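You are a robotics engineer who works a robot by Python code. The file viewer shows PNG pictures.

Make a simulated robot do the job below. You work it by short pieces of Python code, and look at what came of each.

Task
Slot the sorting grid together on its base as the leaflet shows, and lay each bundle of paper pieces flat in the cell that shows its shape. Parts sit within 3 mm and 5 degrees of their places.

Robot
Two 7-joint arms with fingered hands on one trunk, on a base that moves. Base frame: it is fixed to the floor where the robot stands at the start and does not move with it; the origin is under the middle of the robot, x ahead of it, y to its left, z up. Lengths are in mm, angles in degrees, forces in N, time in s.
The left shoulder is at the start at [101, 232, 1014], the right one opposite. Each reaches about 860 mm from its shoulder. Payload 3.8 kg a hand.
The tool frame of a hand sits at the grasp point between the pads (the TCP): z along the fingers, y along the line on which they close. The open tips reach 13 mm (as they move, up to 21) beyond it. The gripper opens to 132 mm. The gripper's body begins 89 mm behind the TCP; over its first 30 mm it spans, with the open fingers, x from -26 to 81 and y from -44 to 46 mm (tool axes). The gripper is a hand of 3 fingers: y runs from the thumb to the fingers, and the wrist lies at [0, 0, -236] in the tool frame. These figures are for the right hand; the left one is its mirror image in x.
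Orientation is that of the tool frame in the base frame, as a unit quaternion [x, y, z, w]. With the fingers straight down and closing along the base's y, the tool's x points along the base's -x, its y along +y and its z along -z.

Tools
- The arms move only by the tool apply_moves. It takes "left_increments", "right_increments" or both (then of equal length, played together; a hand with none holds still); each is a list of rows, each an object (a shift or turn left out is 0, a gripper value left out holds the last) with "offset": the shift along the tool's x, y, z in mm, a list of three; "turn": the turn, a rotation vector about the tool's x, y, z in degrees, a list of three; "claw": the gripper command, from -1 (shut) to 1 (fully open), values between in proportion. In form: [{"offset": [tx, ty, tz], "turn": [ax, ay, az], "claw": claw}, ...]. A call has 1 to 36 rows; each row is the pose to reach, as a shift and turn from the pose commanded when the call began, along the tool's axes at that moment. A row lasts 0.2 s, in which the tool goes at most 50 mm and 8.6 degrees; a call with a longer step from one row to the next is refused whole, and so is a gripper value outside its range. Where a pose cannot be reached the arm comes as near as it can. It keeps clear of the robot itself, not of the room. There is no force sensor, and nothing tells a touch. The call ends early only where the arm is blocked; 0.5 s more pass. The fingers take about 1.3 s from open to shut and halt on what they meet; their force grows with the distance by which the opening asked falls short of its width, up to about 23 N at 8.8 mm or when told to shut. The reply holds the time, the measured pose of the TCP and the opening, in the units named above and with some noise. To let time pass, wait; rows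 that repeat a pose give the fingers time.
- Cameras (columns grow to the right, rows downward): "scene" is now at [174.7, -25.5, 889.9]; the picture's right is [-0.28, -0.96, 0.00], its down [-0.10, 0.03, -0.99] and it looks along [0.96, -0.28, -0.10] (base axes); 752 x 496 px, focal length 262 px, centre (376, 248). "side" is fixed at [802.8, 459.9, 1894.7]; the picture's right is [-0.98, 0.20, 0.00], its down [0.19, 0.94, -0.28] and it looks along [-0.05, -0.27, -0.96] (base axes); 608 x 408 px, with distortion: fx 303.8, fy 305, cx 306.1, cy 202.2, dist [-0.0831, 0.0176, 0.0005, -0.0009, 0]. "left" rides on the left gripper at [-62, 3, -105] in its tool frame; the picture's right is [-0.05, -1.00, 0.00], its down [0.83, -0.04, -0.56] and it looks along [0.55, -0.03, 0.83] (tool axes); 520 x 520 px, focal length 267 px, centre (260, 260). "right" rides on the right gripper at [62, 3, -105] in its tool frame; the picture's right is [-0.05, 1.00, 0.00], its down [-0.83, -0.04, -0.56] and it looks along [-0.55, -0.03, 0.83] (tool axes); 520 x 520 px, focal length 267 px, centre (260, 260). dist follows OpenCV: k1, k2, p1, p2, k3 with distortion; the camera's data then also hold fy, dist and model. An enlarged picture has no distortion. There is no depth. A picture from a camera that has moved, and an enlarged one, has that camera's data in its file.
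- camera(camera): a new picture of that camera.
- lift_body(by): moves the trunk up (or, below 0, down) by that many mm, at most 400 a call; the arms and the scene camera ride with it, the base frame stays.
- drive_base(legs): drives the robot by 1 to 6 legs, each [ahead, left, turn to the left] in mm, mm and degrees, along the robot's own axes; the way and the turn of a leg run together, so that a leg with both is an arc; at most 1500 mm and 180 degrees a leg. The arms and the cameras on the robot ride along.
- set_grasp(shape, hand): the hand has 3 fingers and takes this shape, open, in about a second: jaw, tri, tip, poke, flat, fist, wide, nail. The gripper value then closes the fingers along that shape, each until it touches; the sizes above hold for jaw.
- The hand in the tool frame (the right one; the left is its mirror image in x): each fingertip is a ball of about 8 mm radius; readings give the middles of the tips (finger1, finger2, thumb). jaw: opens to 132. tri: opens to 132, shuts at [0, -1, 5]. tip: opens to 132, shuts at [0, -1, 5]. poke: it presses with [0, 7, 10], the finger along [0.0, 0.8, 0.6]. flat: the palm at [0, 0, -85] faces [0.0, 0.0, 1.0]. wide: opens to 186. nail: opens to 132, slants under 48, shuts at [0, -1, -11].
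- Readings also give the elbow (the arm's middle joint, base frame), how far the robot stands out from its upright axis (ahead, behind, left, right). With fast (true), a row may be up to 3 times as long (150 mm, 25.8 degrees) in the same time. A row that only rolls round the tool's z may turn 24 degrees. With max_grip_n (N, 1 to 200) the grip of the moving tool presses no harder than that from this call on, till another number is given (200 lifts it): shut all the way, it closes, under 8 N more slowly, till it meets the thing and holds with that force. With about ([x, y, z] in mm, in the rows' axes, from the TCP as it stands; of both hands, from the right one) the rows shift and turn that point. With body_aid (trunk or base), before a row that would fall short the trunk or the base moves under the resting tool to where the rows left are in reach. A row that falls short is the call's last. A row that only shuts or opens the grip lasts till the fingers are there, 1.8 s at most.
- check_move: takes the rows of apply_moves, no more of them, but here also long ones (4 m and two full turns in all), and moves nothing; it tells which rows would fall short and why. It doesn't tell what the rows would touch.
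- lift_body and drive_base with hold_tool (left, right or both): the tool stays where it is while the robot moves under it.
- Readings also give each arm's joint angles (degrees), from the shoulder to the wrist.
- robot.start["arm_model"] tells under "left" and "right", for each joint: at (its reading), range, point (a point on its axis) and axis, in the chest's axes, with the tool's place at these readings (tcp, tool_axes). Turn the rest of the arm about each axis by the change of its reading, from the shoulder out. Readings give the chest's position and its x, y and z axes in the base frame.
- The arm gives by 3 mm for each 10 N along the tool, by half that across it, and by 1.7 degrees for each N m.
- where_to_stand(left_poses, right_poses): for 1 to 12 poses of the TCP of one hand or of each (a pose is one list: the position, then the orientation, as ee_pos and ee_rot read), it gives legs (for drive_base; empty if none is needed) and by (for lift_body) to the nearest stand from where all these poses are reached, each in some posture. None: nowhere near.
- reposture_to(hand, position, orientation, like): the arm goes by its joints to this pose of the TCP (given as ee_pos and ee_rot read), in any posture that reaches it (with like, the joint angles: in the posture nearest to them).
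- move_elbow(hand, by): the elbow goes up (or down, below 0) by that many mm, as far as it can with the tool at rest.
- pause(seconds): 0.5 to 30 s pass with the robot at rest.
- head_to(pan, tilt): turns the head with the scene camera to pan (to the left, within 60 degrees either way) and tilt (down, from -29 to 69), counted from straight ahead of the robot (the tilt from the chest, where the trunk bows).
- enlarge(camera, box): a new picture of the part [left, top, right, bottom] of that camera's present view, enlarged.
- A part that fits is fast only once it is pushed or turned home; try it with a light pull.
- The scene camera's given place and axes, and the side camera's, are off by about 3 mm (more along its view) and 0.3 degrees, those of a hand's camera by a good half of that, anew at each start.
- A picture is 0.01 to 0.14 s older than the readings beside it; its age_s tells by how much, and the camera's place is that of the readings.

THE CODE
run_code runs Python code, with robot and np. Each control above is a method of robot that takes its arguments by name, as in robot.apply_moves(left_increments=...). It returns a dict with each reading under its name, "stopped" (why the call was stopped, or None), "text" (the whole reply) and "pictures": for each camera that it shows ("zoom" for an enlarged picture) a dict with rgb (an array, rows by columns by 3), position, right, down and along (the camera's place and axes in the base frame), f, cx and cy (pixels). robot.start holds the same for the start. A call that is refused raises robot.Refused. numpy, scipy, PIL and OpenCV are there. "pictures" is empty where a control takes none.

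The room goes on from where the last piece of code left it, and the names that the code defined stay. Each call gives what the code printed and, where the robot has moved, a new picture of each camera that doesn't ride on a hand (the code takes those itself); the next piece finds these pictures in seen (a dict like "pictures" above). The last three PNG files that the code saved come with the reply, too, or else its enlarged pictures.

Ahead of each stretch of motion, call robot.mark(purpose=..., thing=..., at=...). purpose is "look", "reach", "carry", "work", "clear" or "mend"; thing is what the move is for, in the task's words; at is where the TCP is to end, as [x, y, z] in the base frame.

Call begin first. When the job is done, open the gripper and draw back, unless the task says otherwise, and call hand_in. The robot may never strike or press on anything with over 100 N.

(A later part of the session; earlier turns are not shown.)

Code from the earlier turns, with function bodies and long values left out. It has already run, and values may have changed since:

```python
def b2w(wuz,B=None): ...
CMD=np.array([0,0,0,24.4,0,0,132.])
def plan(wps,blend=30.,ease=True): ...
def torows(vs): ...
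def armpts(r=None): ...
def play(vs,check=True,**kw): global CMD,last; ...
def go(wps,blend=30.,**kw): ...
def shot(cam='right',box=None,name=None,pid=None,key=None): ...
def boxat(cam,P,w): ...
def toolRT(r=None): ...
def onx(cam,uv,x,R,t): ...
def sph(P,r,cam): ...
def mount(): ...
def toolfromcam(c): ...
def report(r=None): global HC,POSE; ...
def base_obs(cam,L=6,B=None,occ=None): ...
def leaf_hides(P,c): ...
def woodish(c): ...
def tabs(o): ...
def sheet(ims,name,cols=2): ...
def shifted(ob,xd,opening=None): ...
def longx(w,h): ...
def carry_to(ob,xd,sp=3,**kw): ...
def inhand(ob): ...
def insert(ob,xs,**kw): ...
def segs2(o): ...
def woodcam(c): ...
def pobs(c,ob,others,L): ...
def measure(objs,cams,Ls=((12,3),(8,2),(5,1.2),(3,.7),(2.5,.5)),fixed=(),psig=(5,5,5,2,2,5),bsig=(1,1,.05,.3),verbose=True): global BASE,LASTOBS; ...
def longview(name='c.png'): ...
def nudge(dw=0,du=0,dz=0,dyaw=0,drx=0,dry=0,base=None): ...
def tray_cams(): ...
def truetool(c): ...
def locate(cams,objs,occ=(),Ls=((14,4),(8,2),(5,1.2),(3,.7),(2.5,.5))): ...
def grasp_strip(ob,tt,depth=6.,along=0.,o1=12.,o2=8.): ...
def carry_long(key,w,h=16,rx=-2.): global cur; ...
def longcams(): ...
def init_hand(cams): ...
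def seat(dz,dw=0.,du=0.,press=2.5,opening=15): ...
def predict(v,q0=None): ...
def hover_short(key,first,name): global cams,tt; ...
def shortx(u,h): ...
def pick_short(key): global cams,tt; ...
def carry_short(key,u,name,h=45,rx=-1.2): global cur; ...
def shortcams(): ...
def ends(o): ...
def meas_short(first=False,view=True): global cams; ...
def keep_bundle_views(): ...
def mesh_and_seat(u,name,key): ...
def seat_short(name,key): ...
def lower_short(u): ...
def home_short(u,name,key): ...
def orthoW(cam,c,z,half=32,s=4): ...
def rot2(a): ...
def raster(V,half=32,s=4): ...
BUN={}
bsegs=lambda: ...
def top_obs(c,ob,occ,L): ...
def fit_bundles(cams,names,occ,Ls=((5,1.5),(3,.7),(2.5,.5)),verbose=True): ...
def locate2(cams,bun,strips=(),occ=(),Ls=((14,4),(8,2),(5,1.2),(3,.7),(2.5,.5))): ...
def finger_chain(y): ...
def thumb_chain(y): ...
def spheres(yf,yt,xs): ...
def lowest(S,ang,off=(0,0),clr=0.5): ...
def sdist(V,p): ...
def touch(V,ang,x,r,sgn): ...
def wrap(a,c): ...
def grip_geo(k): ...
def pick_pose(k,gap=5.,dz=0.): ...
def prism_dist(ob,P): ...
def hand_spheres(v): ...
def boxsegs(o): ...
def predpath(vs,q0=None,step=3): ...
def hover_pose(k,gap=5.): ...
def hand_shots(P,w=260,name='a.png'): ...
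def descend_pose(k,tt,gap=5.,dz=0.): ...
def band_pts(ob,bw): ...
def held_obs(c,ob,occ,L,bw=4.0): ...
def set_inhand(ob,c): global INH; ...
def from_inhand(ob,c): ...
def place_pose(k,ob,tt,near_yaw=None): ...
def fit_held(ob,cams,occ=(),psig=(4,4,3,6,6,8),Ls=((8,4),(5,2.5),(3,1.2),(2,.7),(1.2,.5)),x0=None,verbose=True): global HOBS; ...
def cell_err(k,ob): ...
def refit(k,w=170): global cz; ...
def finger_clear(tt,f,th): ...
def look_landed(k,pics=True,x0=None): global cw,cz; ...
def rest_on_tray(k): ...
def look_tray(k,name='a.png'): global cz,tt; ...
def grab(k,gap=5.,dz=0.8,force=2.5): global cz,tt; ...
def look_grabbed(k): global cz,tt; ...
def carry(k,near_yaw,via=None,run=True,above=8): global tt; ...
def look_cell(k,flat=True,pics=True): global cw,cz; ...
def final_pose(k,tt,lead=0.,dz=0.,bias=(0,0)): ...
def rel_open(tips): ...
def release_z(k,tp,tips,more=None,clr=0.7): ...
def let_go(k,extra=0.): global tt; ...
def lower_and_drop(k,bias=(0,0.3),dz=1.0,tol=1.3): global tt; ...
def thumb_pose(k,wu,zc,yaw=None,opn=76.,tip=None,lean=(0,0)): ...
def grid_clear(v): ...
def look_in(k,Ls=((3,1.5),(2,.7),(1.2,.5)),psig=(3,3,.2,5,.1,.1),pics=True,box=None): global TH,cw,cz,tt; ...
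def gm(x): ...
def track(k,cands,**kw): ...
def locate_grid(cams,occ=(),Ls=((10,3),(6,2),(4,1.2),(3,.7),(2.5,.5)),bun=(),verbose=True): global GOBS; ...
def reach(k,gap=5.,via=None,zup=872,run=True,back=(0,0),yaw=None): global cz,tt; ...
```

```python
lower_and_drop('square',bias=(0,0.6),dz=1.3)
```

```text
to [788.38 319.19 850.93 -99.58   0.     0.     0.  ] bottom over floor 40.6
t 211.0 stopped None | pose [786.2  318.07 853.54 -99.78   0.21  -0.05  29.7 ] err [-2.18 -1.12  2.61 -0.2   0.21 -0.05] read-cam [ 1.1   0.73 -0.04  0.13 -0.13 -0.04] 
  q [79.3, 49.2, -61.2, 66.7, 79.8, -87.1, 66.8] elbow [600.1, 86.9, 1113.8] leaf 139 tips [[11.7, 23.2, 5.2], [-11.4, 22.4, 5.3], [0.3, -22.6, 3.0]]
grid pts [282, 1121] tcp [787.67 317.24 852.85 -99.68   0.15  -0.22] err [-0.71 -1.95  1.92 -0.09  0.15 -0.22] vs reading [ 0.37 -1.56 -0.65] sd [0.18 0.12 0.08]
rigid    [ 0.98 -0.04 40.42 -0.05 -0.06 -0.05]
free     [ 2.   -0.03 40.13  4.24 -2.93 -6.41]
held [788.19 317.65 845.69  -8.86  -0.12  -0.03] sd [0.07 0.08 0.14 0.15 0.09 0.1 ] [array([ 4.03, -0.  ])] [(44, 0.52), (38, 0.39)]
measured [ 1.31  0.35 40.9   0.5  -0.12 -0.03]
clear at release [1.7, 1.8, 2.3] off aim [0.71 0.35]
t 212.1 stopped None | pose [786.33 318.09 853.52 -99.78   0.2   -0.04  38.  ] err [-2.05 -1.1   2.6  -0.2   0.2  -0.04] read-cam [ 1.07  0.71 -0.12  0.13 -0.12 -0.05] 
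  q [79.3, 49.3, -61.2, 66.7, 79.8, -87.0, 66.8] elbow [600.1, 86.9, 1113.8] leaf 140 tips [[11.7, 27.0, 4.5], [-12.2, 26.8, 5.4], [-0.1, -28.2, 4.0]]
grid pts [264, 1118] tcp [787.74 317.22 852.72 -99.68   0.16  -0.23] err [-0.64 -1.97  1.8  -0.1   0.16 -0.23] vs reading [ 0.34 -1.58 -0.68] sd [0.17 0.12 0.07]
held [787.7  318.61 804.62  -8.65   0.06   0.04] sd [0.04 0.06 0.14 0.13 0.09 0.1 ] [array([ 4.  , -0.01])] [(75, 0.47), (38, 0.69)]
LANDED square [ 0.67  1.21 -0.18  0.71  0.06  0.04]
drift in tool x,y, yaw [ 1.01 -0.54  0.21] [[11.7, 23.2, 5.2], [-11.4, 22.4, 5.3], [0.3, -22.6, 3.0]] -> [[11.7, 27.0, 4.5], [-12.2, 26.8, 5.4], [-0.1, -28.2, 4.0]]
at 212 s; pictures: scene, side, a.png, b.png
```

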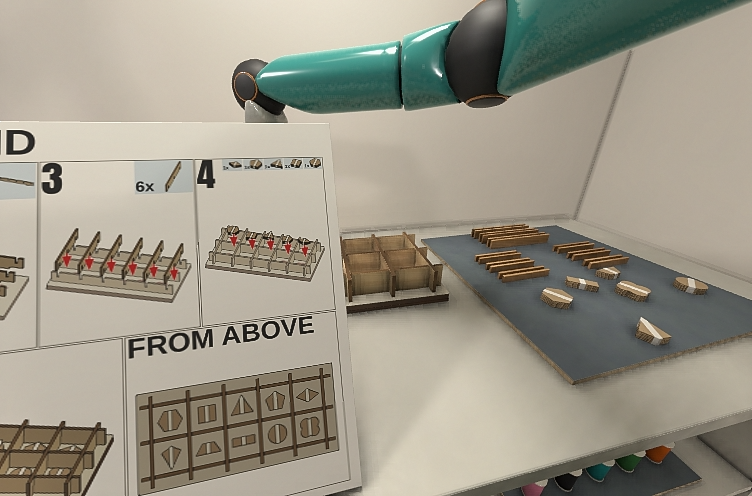

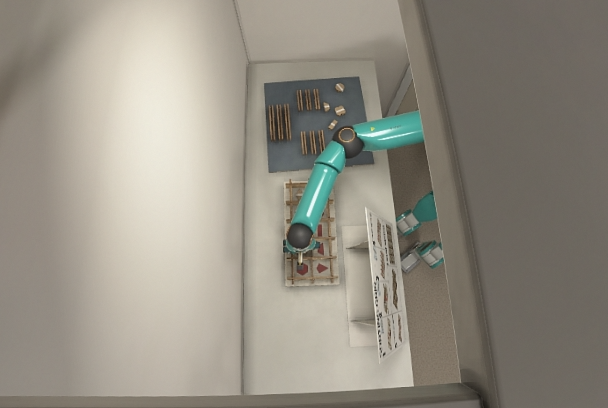

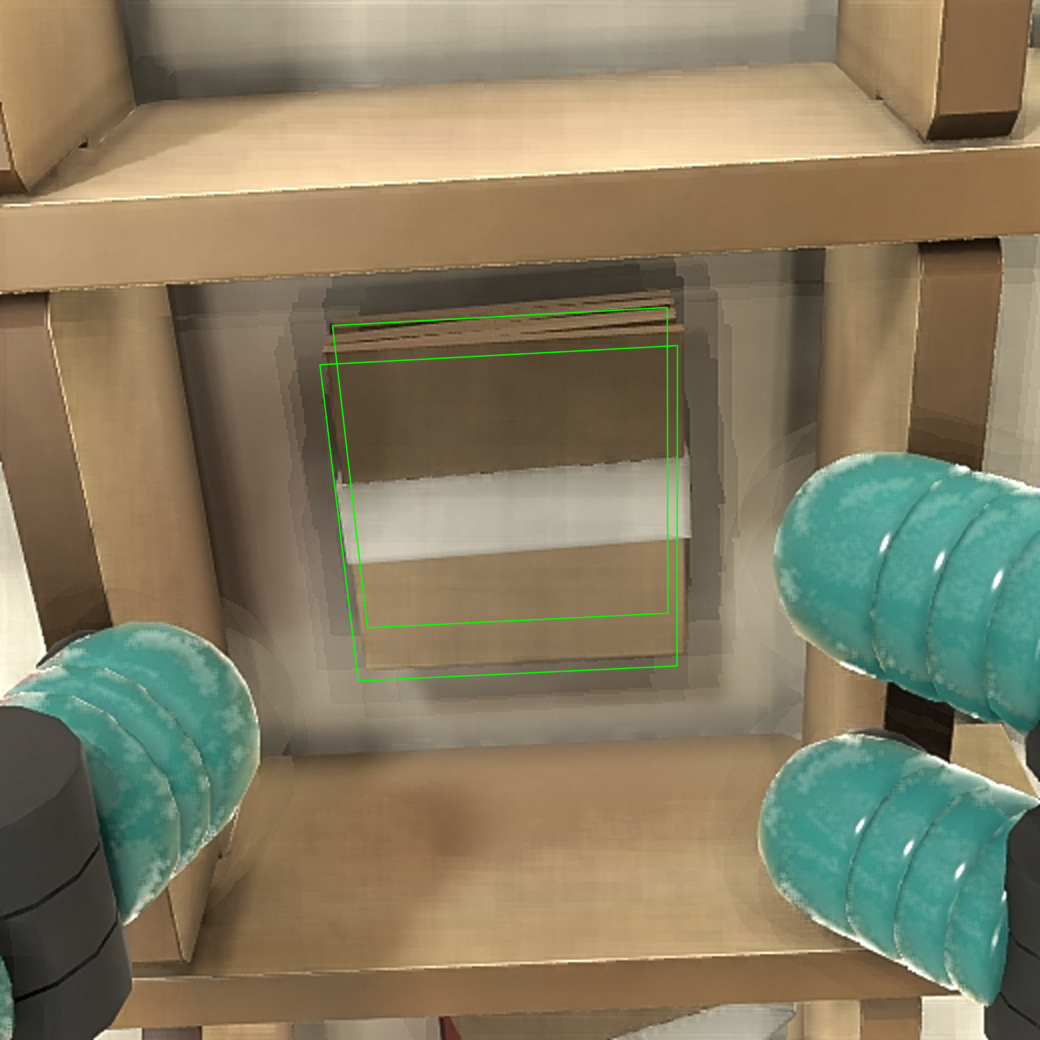

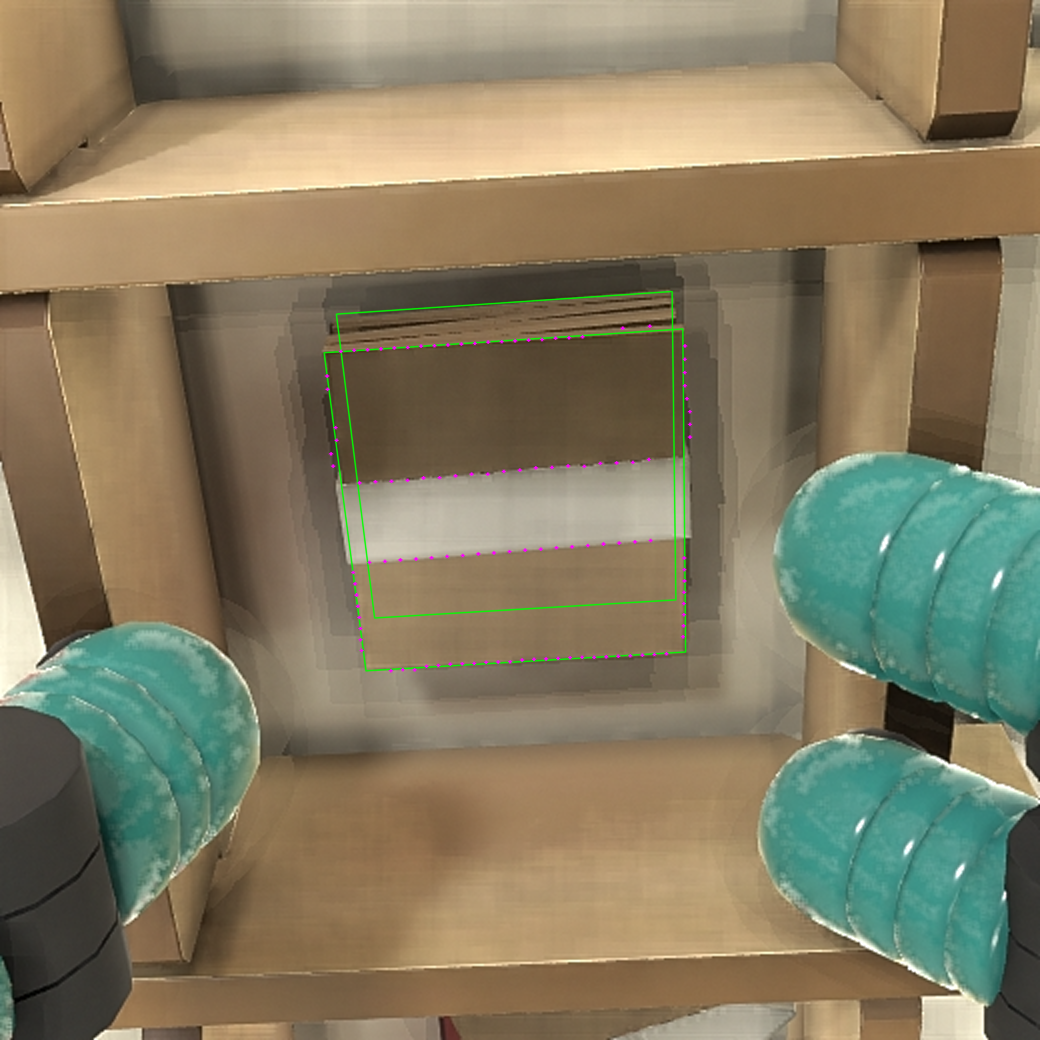

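```python
k='triangle'; print(cell_err(k,BUN[k]))
hv=thumb_pose(k,(-18.0,-10),28,opn=132); print(hv,grid_clear(hv),grid_clear(thumb_pose(k,(-18.3,-10),10.5,opn=132)),grid_clear(thumb_pose(k,(-15.5,18),10.5,opn=132)))
hv[:3]-=[-0.4,-0.8,1.6]
up=CMD.copy(); up[2]=866; up[6]=50; w2=hv.copy(); w2[2]=868
vs=plan([(up,14,8),(w2,16,8),(hv,12)]); print(len(vs))
for v in vs: print(v.round(0),grid_clear(v+[0,0,1.5,0,0,0,0]))
predpath(vs)
```

```text
[ 5.66 -1.2  -0.07 17.22  0.    0.03]
[830.4  231.29 830.8  -99.36   0.     0.   132.  ] [70.3, 64.8, 4.1] [64.6, 58.7, 3.9] [61.5, 65.7, 1.6]
11
[ 789.  319.  862. -100.    0.    0.   48.] [12.3, 12.3, 12.5]
[ 794.  307.  866. -100.    0.    0.   62.] [18.9, 17.6, 16.4]
[ 801.  293.  867. -100.    0.    0.   74.] [26.0, 18.2, 16.8]
[808. 280. 867. -99.   0.   0.  87.] [28.5, 28.3, 16.0]
[814. 266. 867. -99.   0.   0. 100.] [39.4, 43.7, 17.9]
[821. 253. 868. -99.   0.   0. 112.] [53.5, 58.6, 19.3]
[827. 240. 868. -99.   0.   0. 125.] [69.7, 67.9, 20.4]
[831. 232. 860. -99.   0.   0. 132.] [77.3, 72.4, 14.4]
[831. 232. 849. -99.   0.   0. 132.] [75.6, 70.6, 6.6]
[831. 232. 838. -99.   0.   0. 132.] [72.9, 68.0, 4.4]
[831. 232. 829. -99.   0.   0. 132.] [70.2, 65.1, 4.4]
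0 [ 789.  319.  862. -100.] q [ 80.  50. -61.  67.  80. -88.  67.] e 0.0 elb [ 604.   84. 1115.] [np.float64(195.0), np.float64(143.0), np.float64(195.0)]
3 [808. 280. 867. -99.] q [ 79.  53. -60.  66.  81. -88.  62.] e 0.0 elb [ 603.   63. 1120.] [np.float64(214.0), np.float64(167.0), np.float64(219.0)]
6 [827. 240. 868. -99.] q [ 78.  56. -59.  63.  82. -87.  56.] e 0.0 elb [ 600.   46. 1123.] [np.float64(229.0), np.float64(191.0), np.float64(245.0)]
9 [831. 232. 838. -99.] q [ 76.  55. -60.  60.  81. -84.  53.] e 0.0 elb [ 598.   47. 1110.] [np.float64(224.0), np.float64(187.0), np.float64(250.0)]
10 [831. 232. 829. -99.] q [ 75.  55. -60.  59.  81. -83.  53.] e 0.0 elb [ 598.   49. 1106.] [np.float64(222.0), np.float64(184.0), np.float64(250.0)]
at 212 s; pictures: none, as the robot has not moved
```

```python
hv=thumb_pose(k,(-16.5,-10),28,opn=132); hv[:3]-=[-0.4,-0.8,1.6]; w2=hv.copy(); w2[2]=868
vs=plan([(up,14,8),(w2,18,8),(hv,14)])
robot.mark(purpose='mend',thing='triangle bundle of paper pieces',at=thumb_pose(k,(-15.5,17),10.5,opn=132)[:3].round(1).tolist())
r=play(vs); track('triangle',[(0,0,0)])
```

```text
t 214.6 stopped None | pose [831.35 231.63 831.11 -99.21   0.08  -0.03 131.7 ] err [-0.93 -0.22  1.92  0.15  0.08 -0.03] read-cam [ 1.65  0.27  0.29 -0.03  0.08  0.02] 
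  q [75.6, 54.2, -60.4, 58.0, 81.4, -83.4, 52.2] elbow [601.6, 51.6, 1106.3] leaf 185 tips [[12.2, 73.6, 5.5], [-12.4, 74.5, 4.9], [0.5, -75.1, 4.5]]
grid pts [37, 731] tcp [832.77 230.78 830.95 -99.18   0.08  -0.04] err [ 0.49 -1.07  1.75  0.17  0.08 -0.04] vs reading [-0.23 -1.12 -0.45] sd [0.19 0.19 0.13]
held [780.93 248.1  804.64   7.81  -0.02   0.02] sd [0.08 0.05 0.14 0.1  0.1  0.1 ] [array([4.  , 0.06])] [(67, 0.23), (36, 0.76)]
BUNDLE triangle [ 5.46 -1.46 17.17] thumb [-15.68  -9.85  27.76]
TRACKED triangle [ 5.47 -1.45 17.14] score 126 thumb [-15.68  -9.85  27.76]
at 215 s; pictures: scene, side, a.png
```

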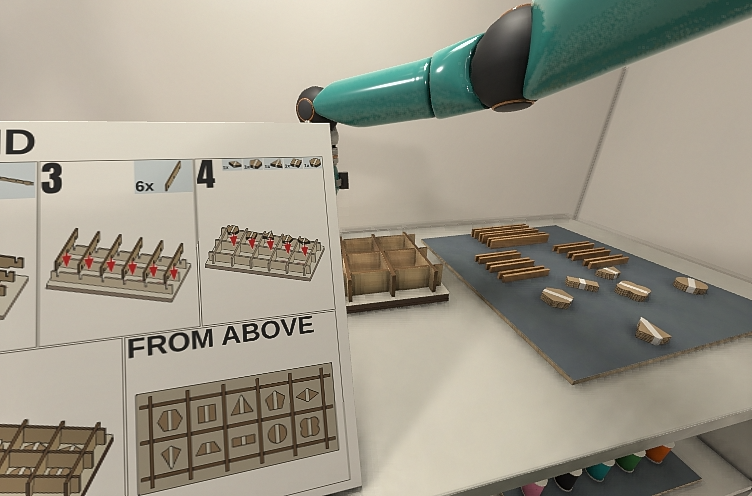

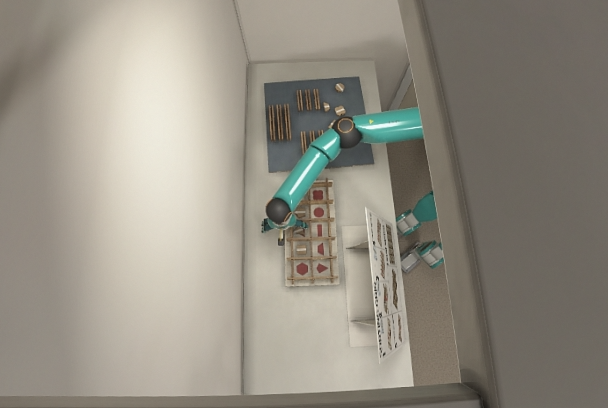

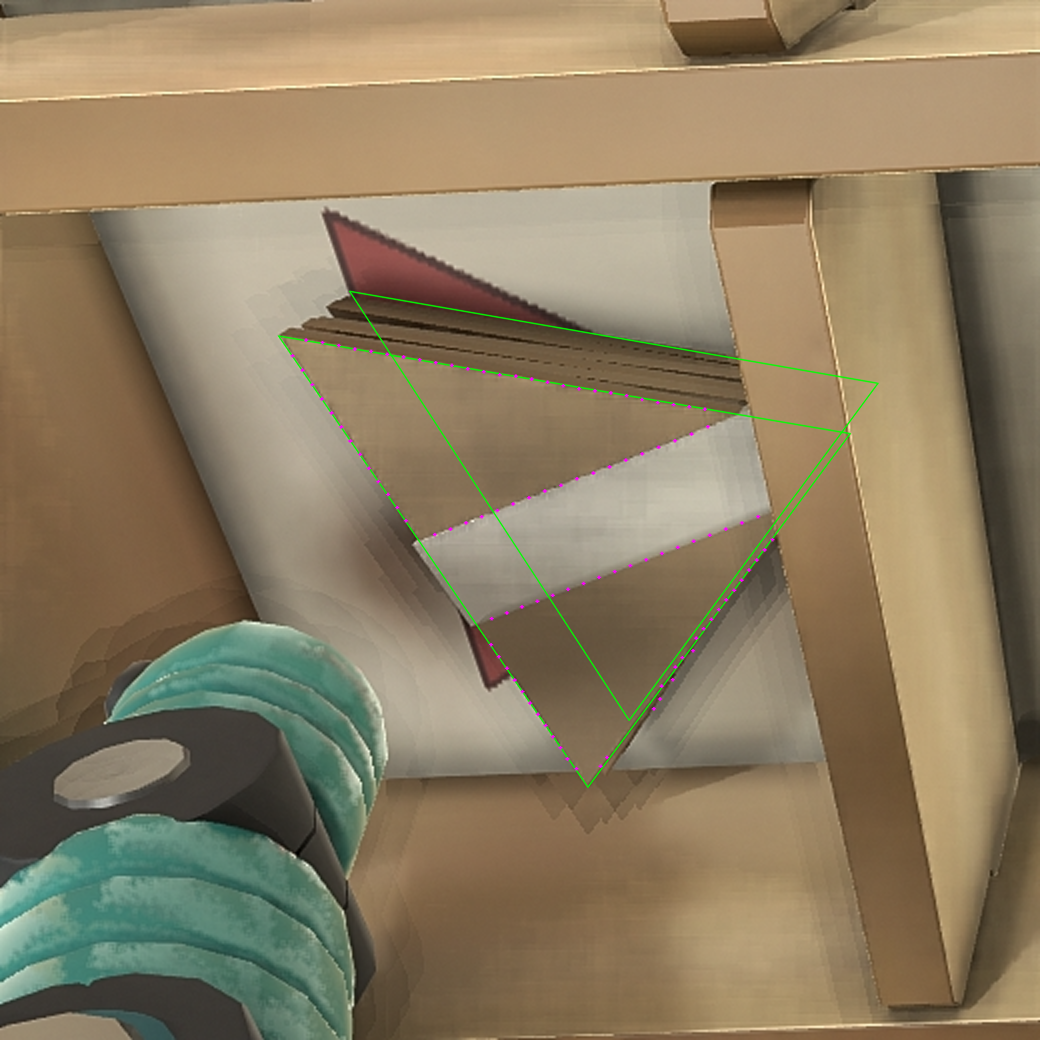

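```python
def thumb_path(pts,**kw):
    vs=[nudge(*(np.array(p,float)-TH)) for p in pts]; return play(vs,**kw)
r=thumb_path([(-18.2,-9.5,21),(-18.7,-8,13.5),(-18.7,-3,10.8),(-18.7,3,10.8),(-17.4,7.5,10.8),(-16.5,11.5,10.8)])
def rot_about(p,c,a):
    d=np.array(p)-c; s_,c_=np.sin(np.radians(a)),np.cos(np.radians(a)); q=c+np.array([c_*d[0]-s_*d[1],s_*d[0]+c_*d[1]]); return q-np.array(p)
e=cell_err('triangle',BUN['triangle'])
track('triangle',[(*(rot_about(e[:2],np.array([29.5,6]),a)+[dw,du]),a) for a in (-3,-6,-9,-12) for dw in (0,1.5) for du in (0,-2)])
```

```text
t 216.1 stopped None | pose [833.55 252.36 814.76 -99.16   0.23   0.03 131.7 ] err [-1.37 -0.69  2.52  0.2   0.23  0.03] read-cam [-0.95  1.74 -0.46 -0.01 -0.08 -0.2 ] 
  q [76.1, 49.7, -60.8, 53.4, 80.0, -82.2, 51.8] elbow [598.0, 75.1, 1096.6] leaf 165 tips [[12.2, 73.6, 5.5], [-12.4, 74.5, 4.9], [0.5, -75.1, 4.5]]
grid pts [0, 683] tcp [834.16 252.42 814.31 -99.13   0.07   0.03] err [-0.75 -0.63  2.07  0.23  0.07  0.03] vs reading [ 1.56 -1.68  0.01] sd [0.16 0.16 0.18]
held [780.74 248.29 804.77   8.49  -0.01   0.01] sd [0.13 0.14 0.2  0.23 0.1  0.1 ] [] [(14, 0.85)]
BUNDLE triangle [ 5.24 -1.3  17.85] thumb [-17.83  11.66  11.11]
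TRACKED triangle [ 6.43  1.34 10.07] score 106 thumb [-17.83  11.66  11.11]
at 216 s; pictures: scene, side, a.png
```

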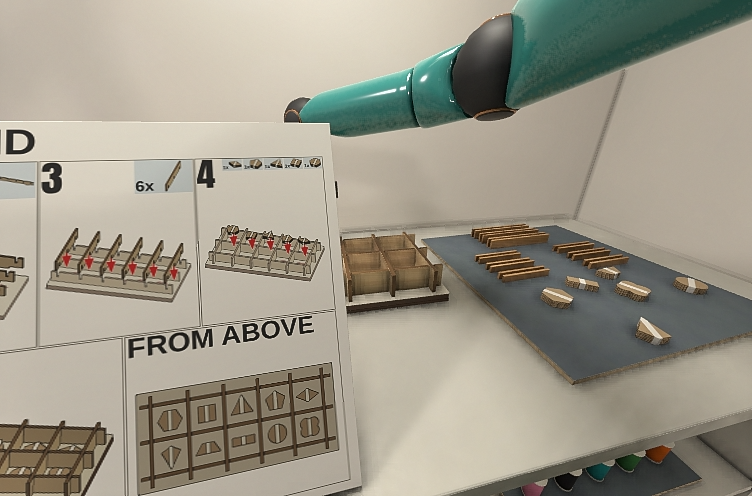

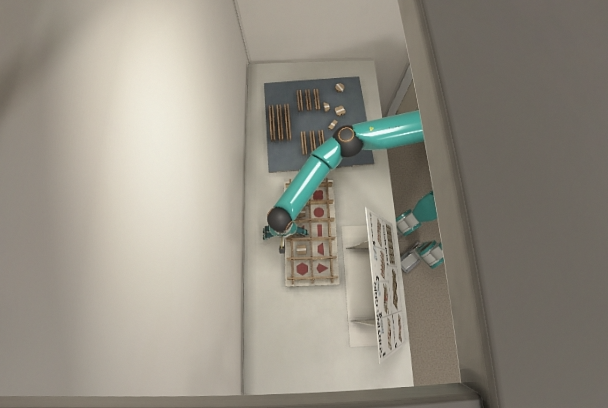

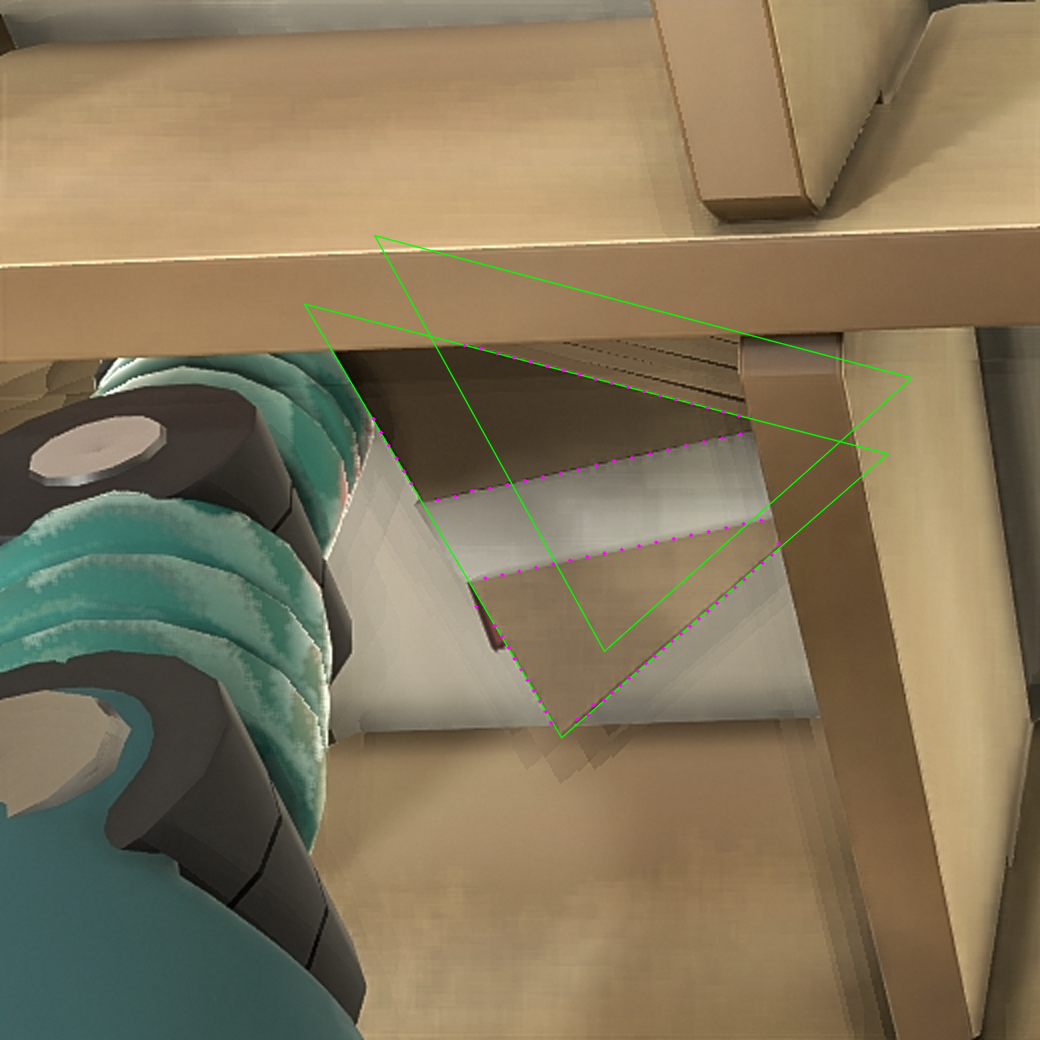

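```python
r=thumb_path([(-16.8,14.8,11.0),(-15.7,17.9,11.0)])
e=cell_err('triangle',BUN['triangle'])
track('triangle',[(*(rot_about(e[:2],np.array([31,5.7]),a)+[0,du]),a) for a in (-4,-6,-8,-10,-12) for du in (0,-2)])
```

```text
t 216.9 stopped None | pose [836.51 257.71 814.47 -99.2    0.11   0.01 131.7 ] err [-1.51 -1.16  2.34  0.15  0.11  0.01] read-cam [ 0.89  0.99  1.03 -0.04 -0.04 -0.1 ] 
  q [76.9, 48.3, -60.9, 51.1, 79.8, -82.2, 51.1] elbow [599.3, 85.7, 1099.0] leaf 161 tips [[12.2, 73.6, 5.5], [-12.4, 74.5, 4.9], [0.5, -75.1, 4.5]]
grid pts [0, 708] tcp [837.49 257.91 814.03 -99.17   0.01  -0.05] err [-0.54 -0.96  1.91  0.19  0.01 -0.05] vs reading [ 0.09 -0.79 -1.47] sd [0.14 0.14 0.1 ]
held [782.47 250.92 804.79  -1.42  -0.05   0.05] sd [2.62 1.47 0.2  0.88 0.1  0.1 ] [] [(4, 1.31)]
BUNDLE triangle [6.52 1.58 7.93] thumb [-15.44  17.67  10.75]
TRACKED triangle [ 5.96  4.68 -1.79] score 94 thumb [-15.44  17.67  10.75]
at 217 s; pictures: scene, side, a.png
```

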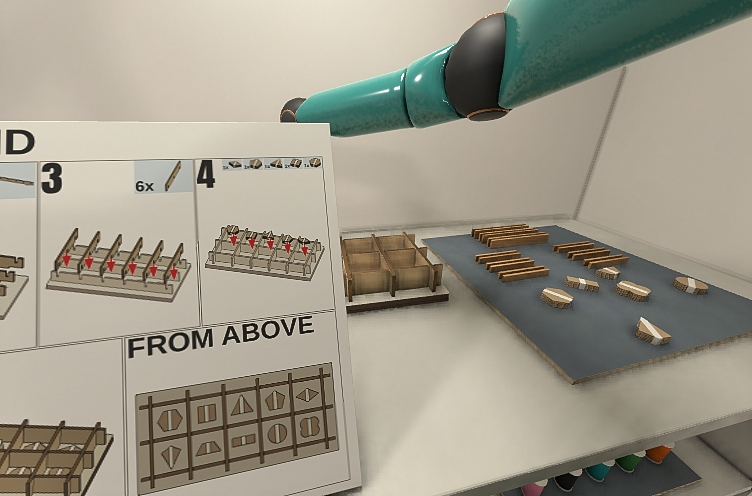

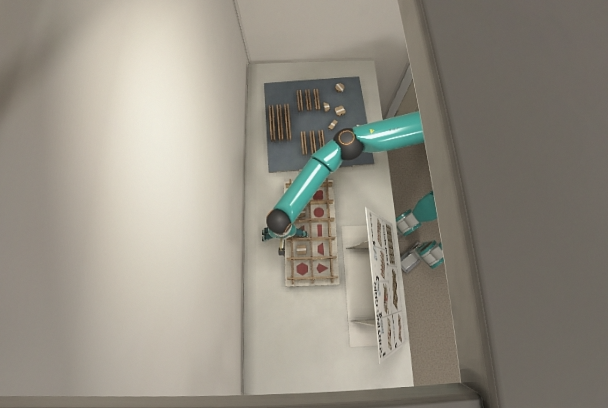

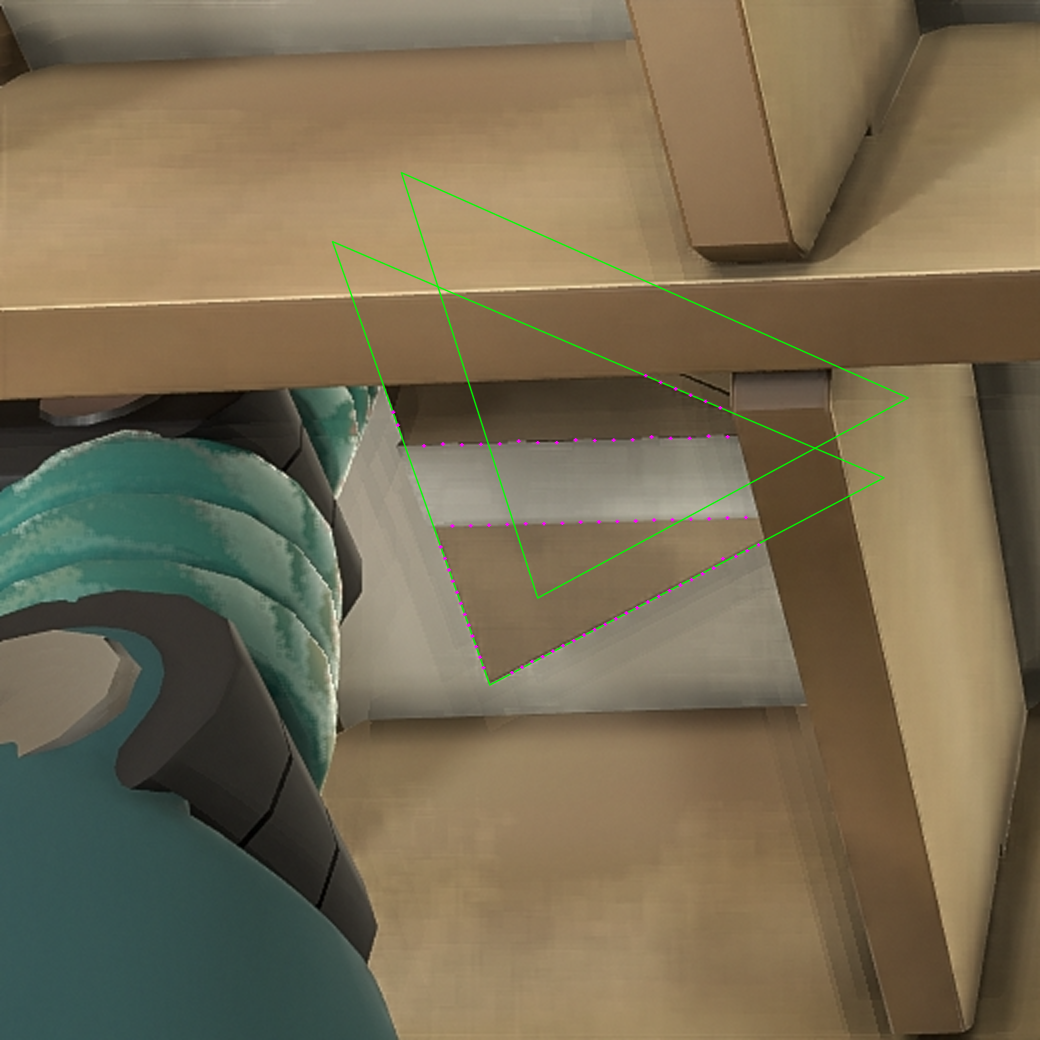

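```python
r=thumb_path([(-17.8,16.8,12.5),(-17.5,14.5,22.5),(-6,10,26.5),(4.8,5.2,25.5),(6,4.7,22),(6,4.7,19.1),(2.9,2.3,19.1),(-0.4,-0.4,19.1)])
track('triangle',[(-6*t,-4.7*s_,0) for t in (0.5,0.75,1,1.25) for s_ in (0.5,0.75,1,1.25)])
```

```text
t 219.0 stopped None | pose [848.24 237.74 824.49 -99.12   0.09  -0.01 131.7 ] err [-1.71 -0.88  4.01  0.24  0.09 -0.01] read-cam [ 0.66  1.66 -2.09 -0.12 -0.01 -0.07] 
  q [77.8, 49.6, -62.0, 48.4, 81.7, -82.1, 47.5] elbow [599.1, 80.1, 1107.0] leaf 172 tips [[12.2, 73.6, 5.5], [-12.4, 74.5, 4.9], [0.5, -75.1, 4.5]]
grid pts [0, 683] tcp [848.97 238.13 822.77 -99.11  -0.03  -0.05] err [-0.98 -0.48  2.29  0.25 -0.03 -0.05] vs reading [ 0.07 -1.27  0.37] sd [0.18 0.2  0.22]
held [782.26 254.43 804.77 -11.94  -0.02   0.07] sd [0.13 0.09 0.2  0.36 0.1  0.1 ] [] [(7, 0.14)]
BUNDLE triangle [ 5.74  5.   -2.58] thumb [-0.89 -0.06 19.44]
TRACKED triangle [ 0.4   0.6  -2.17] score 61 thumb [-0.89 -0.06 19.44]
at 219 s; pictures: scene, side, a.png
```

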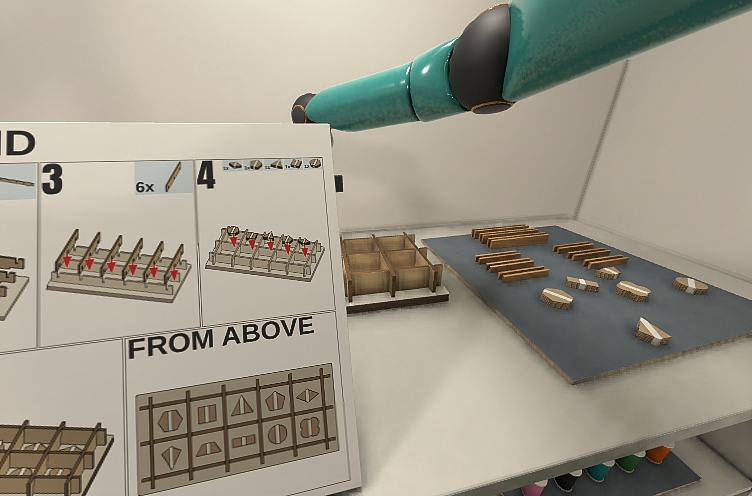

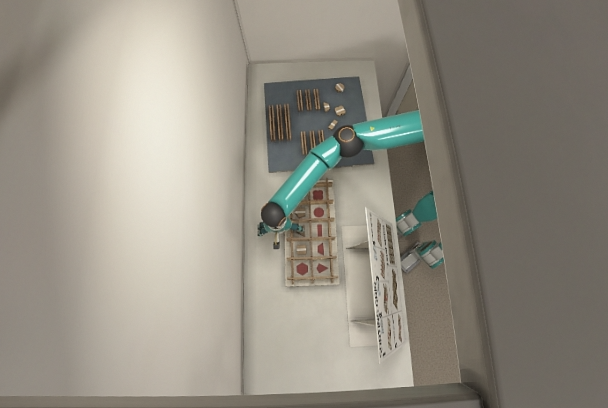

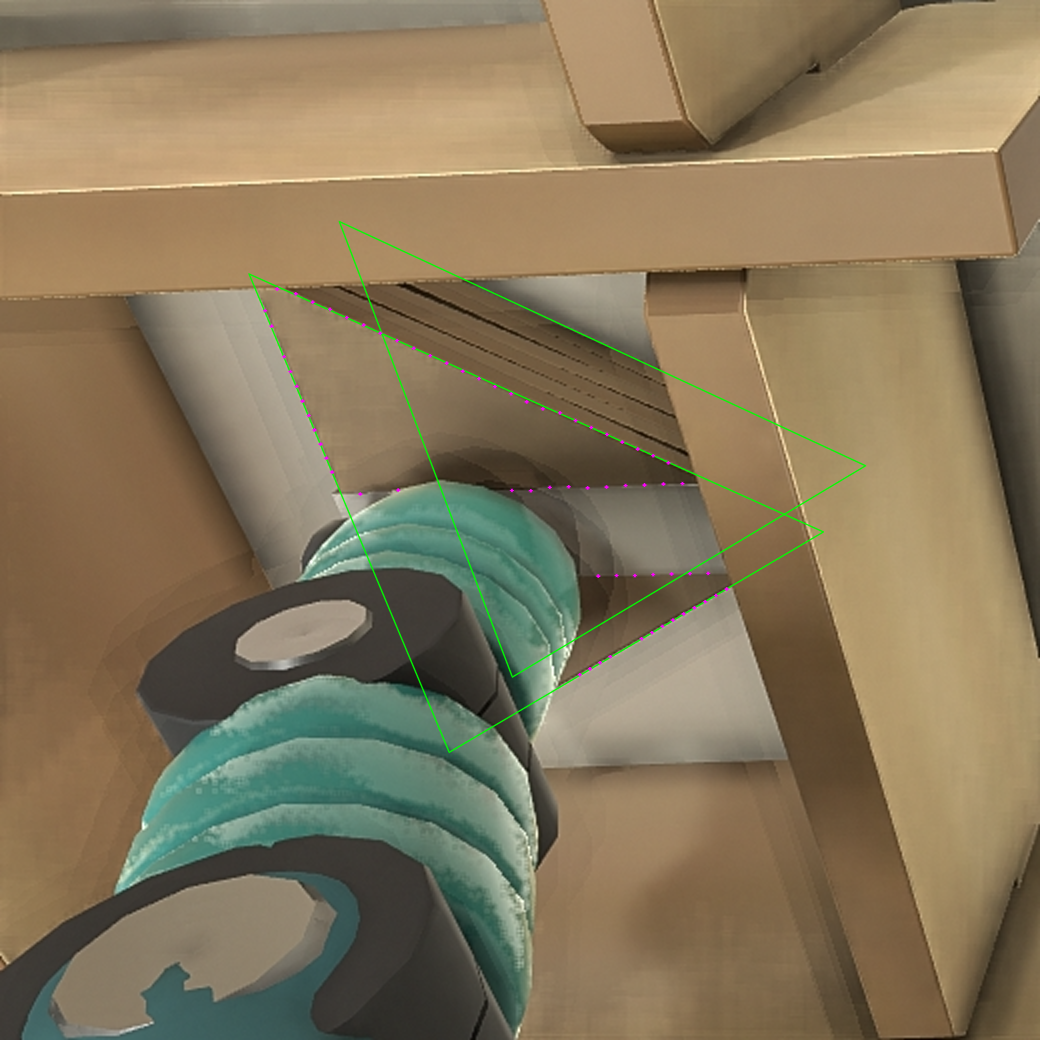

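```python
tt=reach('hexagon',zup=876); print(pick_pose('hexagon'))
```

```text
15 rows [549.85 -76.05 822.   -68.86   0.     0.    48.04]
clear of the grid 17.5
t 222.5 stopped None | pose [549.87 -77.33 823.53 -68.99   0.16  -0.04  47.3 ] err [ 0.02 -1.29  1.53 -0.13  0.16 -0.04] read-cam [-0.37  0.13  0.57  0.18 -0.06 -0.02] 
  q [37.1, 122.3, -75.8, 124.4, 94.9, -34.3, 18.1] elbow [400.2, -160.4, 1305.0] leaf 344 tips [[12.5, 31.6, 5.0], [-12.5, 31.5, 5.2], [0.0, -32.3, 3.7]]
located 131 pts; tcp [550.85 -77.98 823.71 -68.89   0.14  -0.22] err [ 1.   -1.93  1.71 -0.02  0.14 -0.22] vs reading [ 1.35 -0.78 -0.39] sd [0.2  0.22 0.13]
held [550.17 -76.84 795.01  21.6   -0.01   0.  ] sd [0.03 0.04 0.05 0.17 0.05 0.05] [array([3.94, 0.14])] [(70, 0.22), (48, 0.64)]
refit by [-0.01 -0.01  0.01  0.47]
[550.14 -76.86 802.65 -68.4    0.     0.    48.04]
at 222 s; pictures: scene, side, a.png
```

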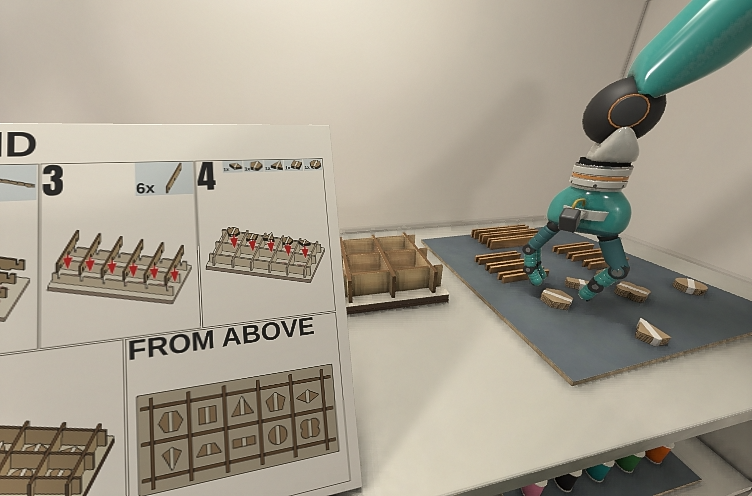

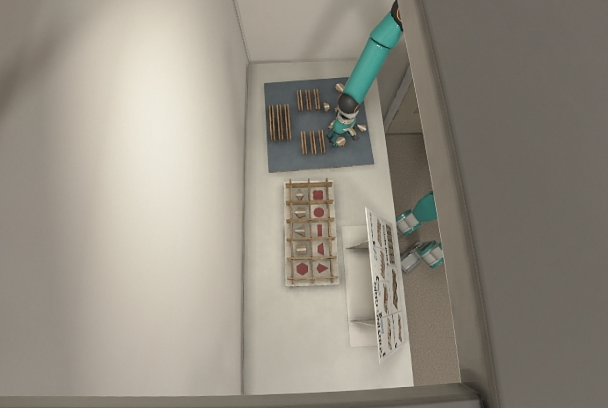

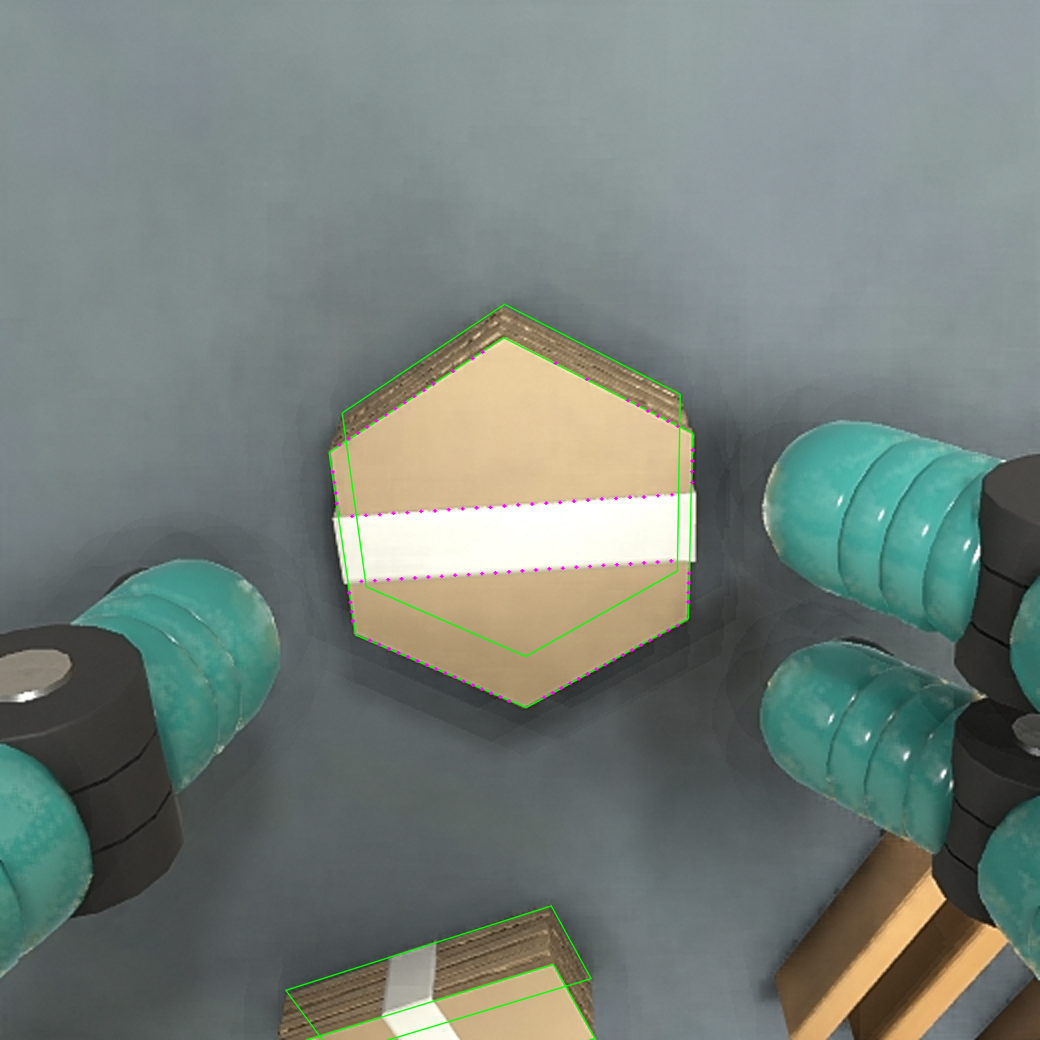

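```python
tt=grab('hexagon')
```

```text
t 224.5 stopped None | pose [548.88 -76.59 803.85 -68.52   0.2   -0.16  35.5 ] err [-0.27 -1.67  2.11 -0.14  0.2  -0.16] read-cam [ 0.82  1.79 -0.25  0.12 -0.1   0.09] 
  q [35.6, 119.1, -76.2, 123.5, 90.1, -33.0, 21.6] elbow [412.3, -163.6, 1290.9] leaf 342 tips [[11.9, 26.7, 5.1], [-12.0, 26.2, 5.6], [0.2, -26.8, 3.9]]
located 53 pts; tcp [549.4  -76.   803.78 -68.52   0.18  -0.13] err [ 0.25 -1.08  2.04 -0.14  0.18 -0.13] vs reading [-0.3  -1.2   0.18] sd [0.4  0.35 0.24]
held [549.45 -76.82 796.04  20.9    0.66  -0.48] sd [0.08 0.21 0.35 0.27 0.48 0.3 ] [array([3.96, 0.21])] [(58, 0.2), (48, 0.49)]
held [549.55 -77.14 795.49  20.5   -0.03  -0.03] sd [0.04 0.08 0.13 0.18 0.1  0.09] [array([3.95, 0.15])] [(57, 0.25), (48, 0.56)]
moved by [-0.62 -0.3   0.48 -1.1 ]
at 224 s; pictures: scene, side, a.png
```

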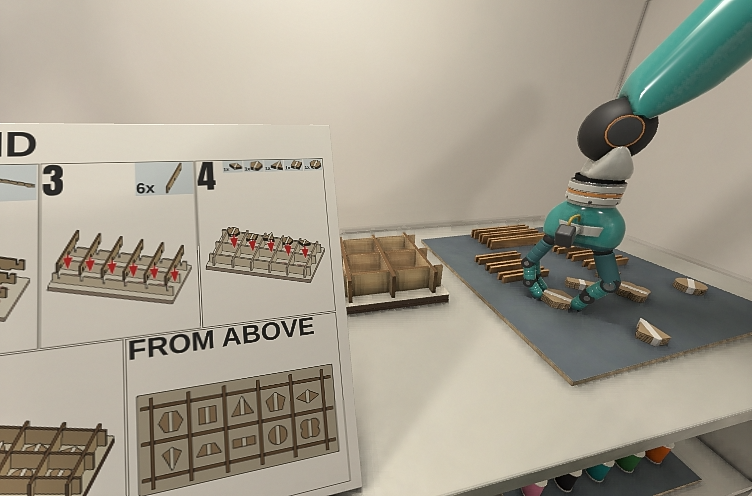

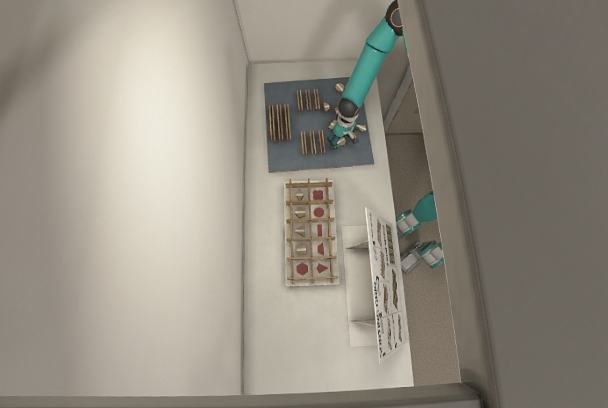

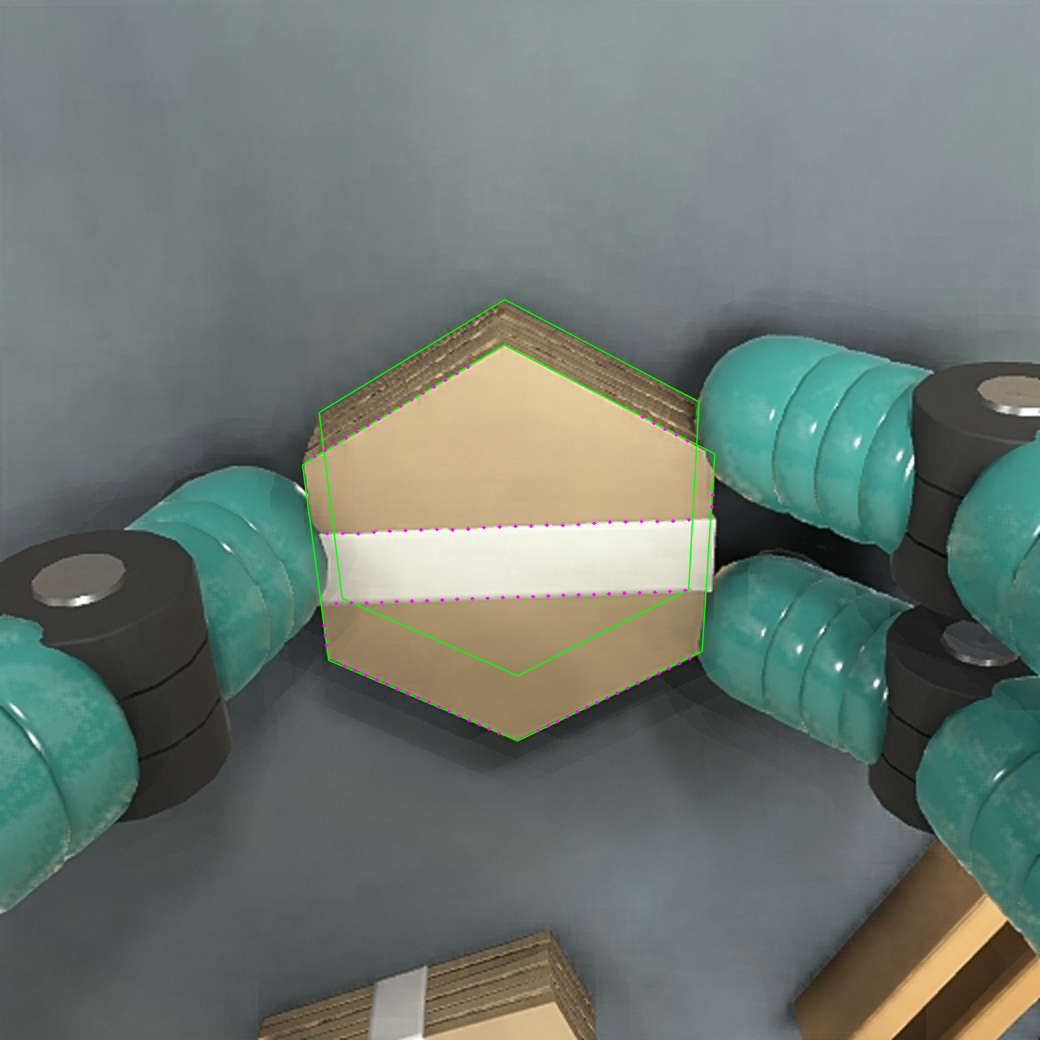

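```python
via=np.r_[b2w(np.array([10,-120,0.]))[:2],874,-82,0,0,0]
vs=carry('hexagon',-99,via=via,run=False)
q=predict(vs[-1]) if False else None
```

```text
[798.34 385.68 803.78 -98.37   0.18  -0.13] release tcp z 852.5 bottom over floor 39.4
16 rows
least height over the walls 20.4
0 [549. -75. 816. -68.] q [ 36. 121. -76. 124.  93. -33.  19.] e 0.0 elb [ 405. -161. 1299.] [np.float64(365.0), np.float64(343.0), np.float64(343.0)]
3 [586. -32. 872. -71.] q [ 43. 122. -66. 125. 100. -47.  23.] e 0.0 elb [ 401. -159. 1307.] [np.float64(363.0), np.float64(305.0), np.float64(298.0)]
6 [677.  72. 873. -78.] q [ 56.  97. -58. 111.  93. -71.  42.] e 0.0 elb [ 488. -139. 1207.] [np.float64(358.0), np.float64(224.0), np.float64(215.0)]
9 [745. 191. 874. -86.] q [ 70.  73. -60.  92.  87. -83.  55.] e 0.0 elb [ 567.  -47. 1147.] [np.float64(303.0), np.float64(187.0), np.float64(178.0)]
12 [782. 324. 875. -94.] q [ 82.  51. -63.  69.  82. -88.  63.] e 0.0 elb [ 604.   84. 1127.] [np.float64(199.0), np.float64(145.0), np.float64(187.0)]
15 [798. 386. 858. -98.] q [ 86.  37. -65.  50.  81. -86.  62.] e 0.0 elb [ 600.  164. 1120.] [np.float64(127.0), np.float64(105.0), np.float64(193.0)]
at 224 s; pictures: none, as the robot has not moved
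```

```python
tt=carry('hexagon',-99,via=via)
```

```text
[798.34 385.68 803.78 -98.37   0.18  -0.13] release tcp z 852.5 bottom over floor 39.4
16 rows
least height over the walls 20.4
t 228.1 stopped None | pose [796.32 384.54 859.42 -98.21   0.03   0.05  35.5 ] err [-1.71 -1.94  0.92  0.16  0.03  0.05] read-cam [ 1.28  1.96 -0.22  0.03 -0.19 -0.04] 
  q [85.6, 36.9, -62.0, 50.1, 78.0, -87.5, 62.2] elbow [602.5, 161.1, 1114.8] leaf 103 tips [[11.9, 26.7, 5.1], [-12.0, 26.2, 5.6], [-0.4, -26.6, 3.9]]
grid pts [128, 1182] tcp [798.67 384.4  859.12 -98.15  -0.08  -0.13] err [ 0.64 -2.08  0.63  0.22 -0.08 -0.13] vs reading [ 1.07 -2.1  -0.08] sd [0.23 0.17 0.12]
rigid    [ 0.58 -1.21 46.04  0.22 -0.02 -0.29]
free     [ 0.97 -0.23 47.5   1.27  0.6  -1.56]
held [798.7  383.42 851.12  -9.04  -0.03  -0.06] sd [0.04 0.07 0.11 0.14 0.09 0.09] [array([ 4.02, -0.08])] [(58, 0.54), (48, 0.23)]
measured [ 0.98 -1.05 46.33  0.32 -0.03 -0.06]
at 228 s; pictures: scene, side, a.png, b.png
```

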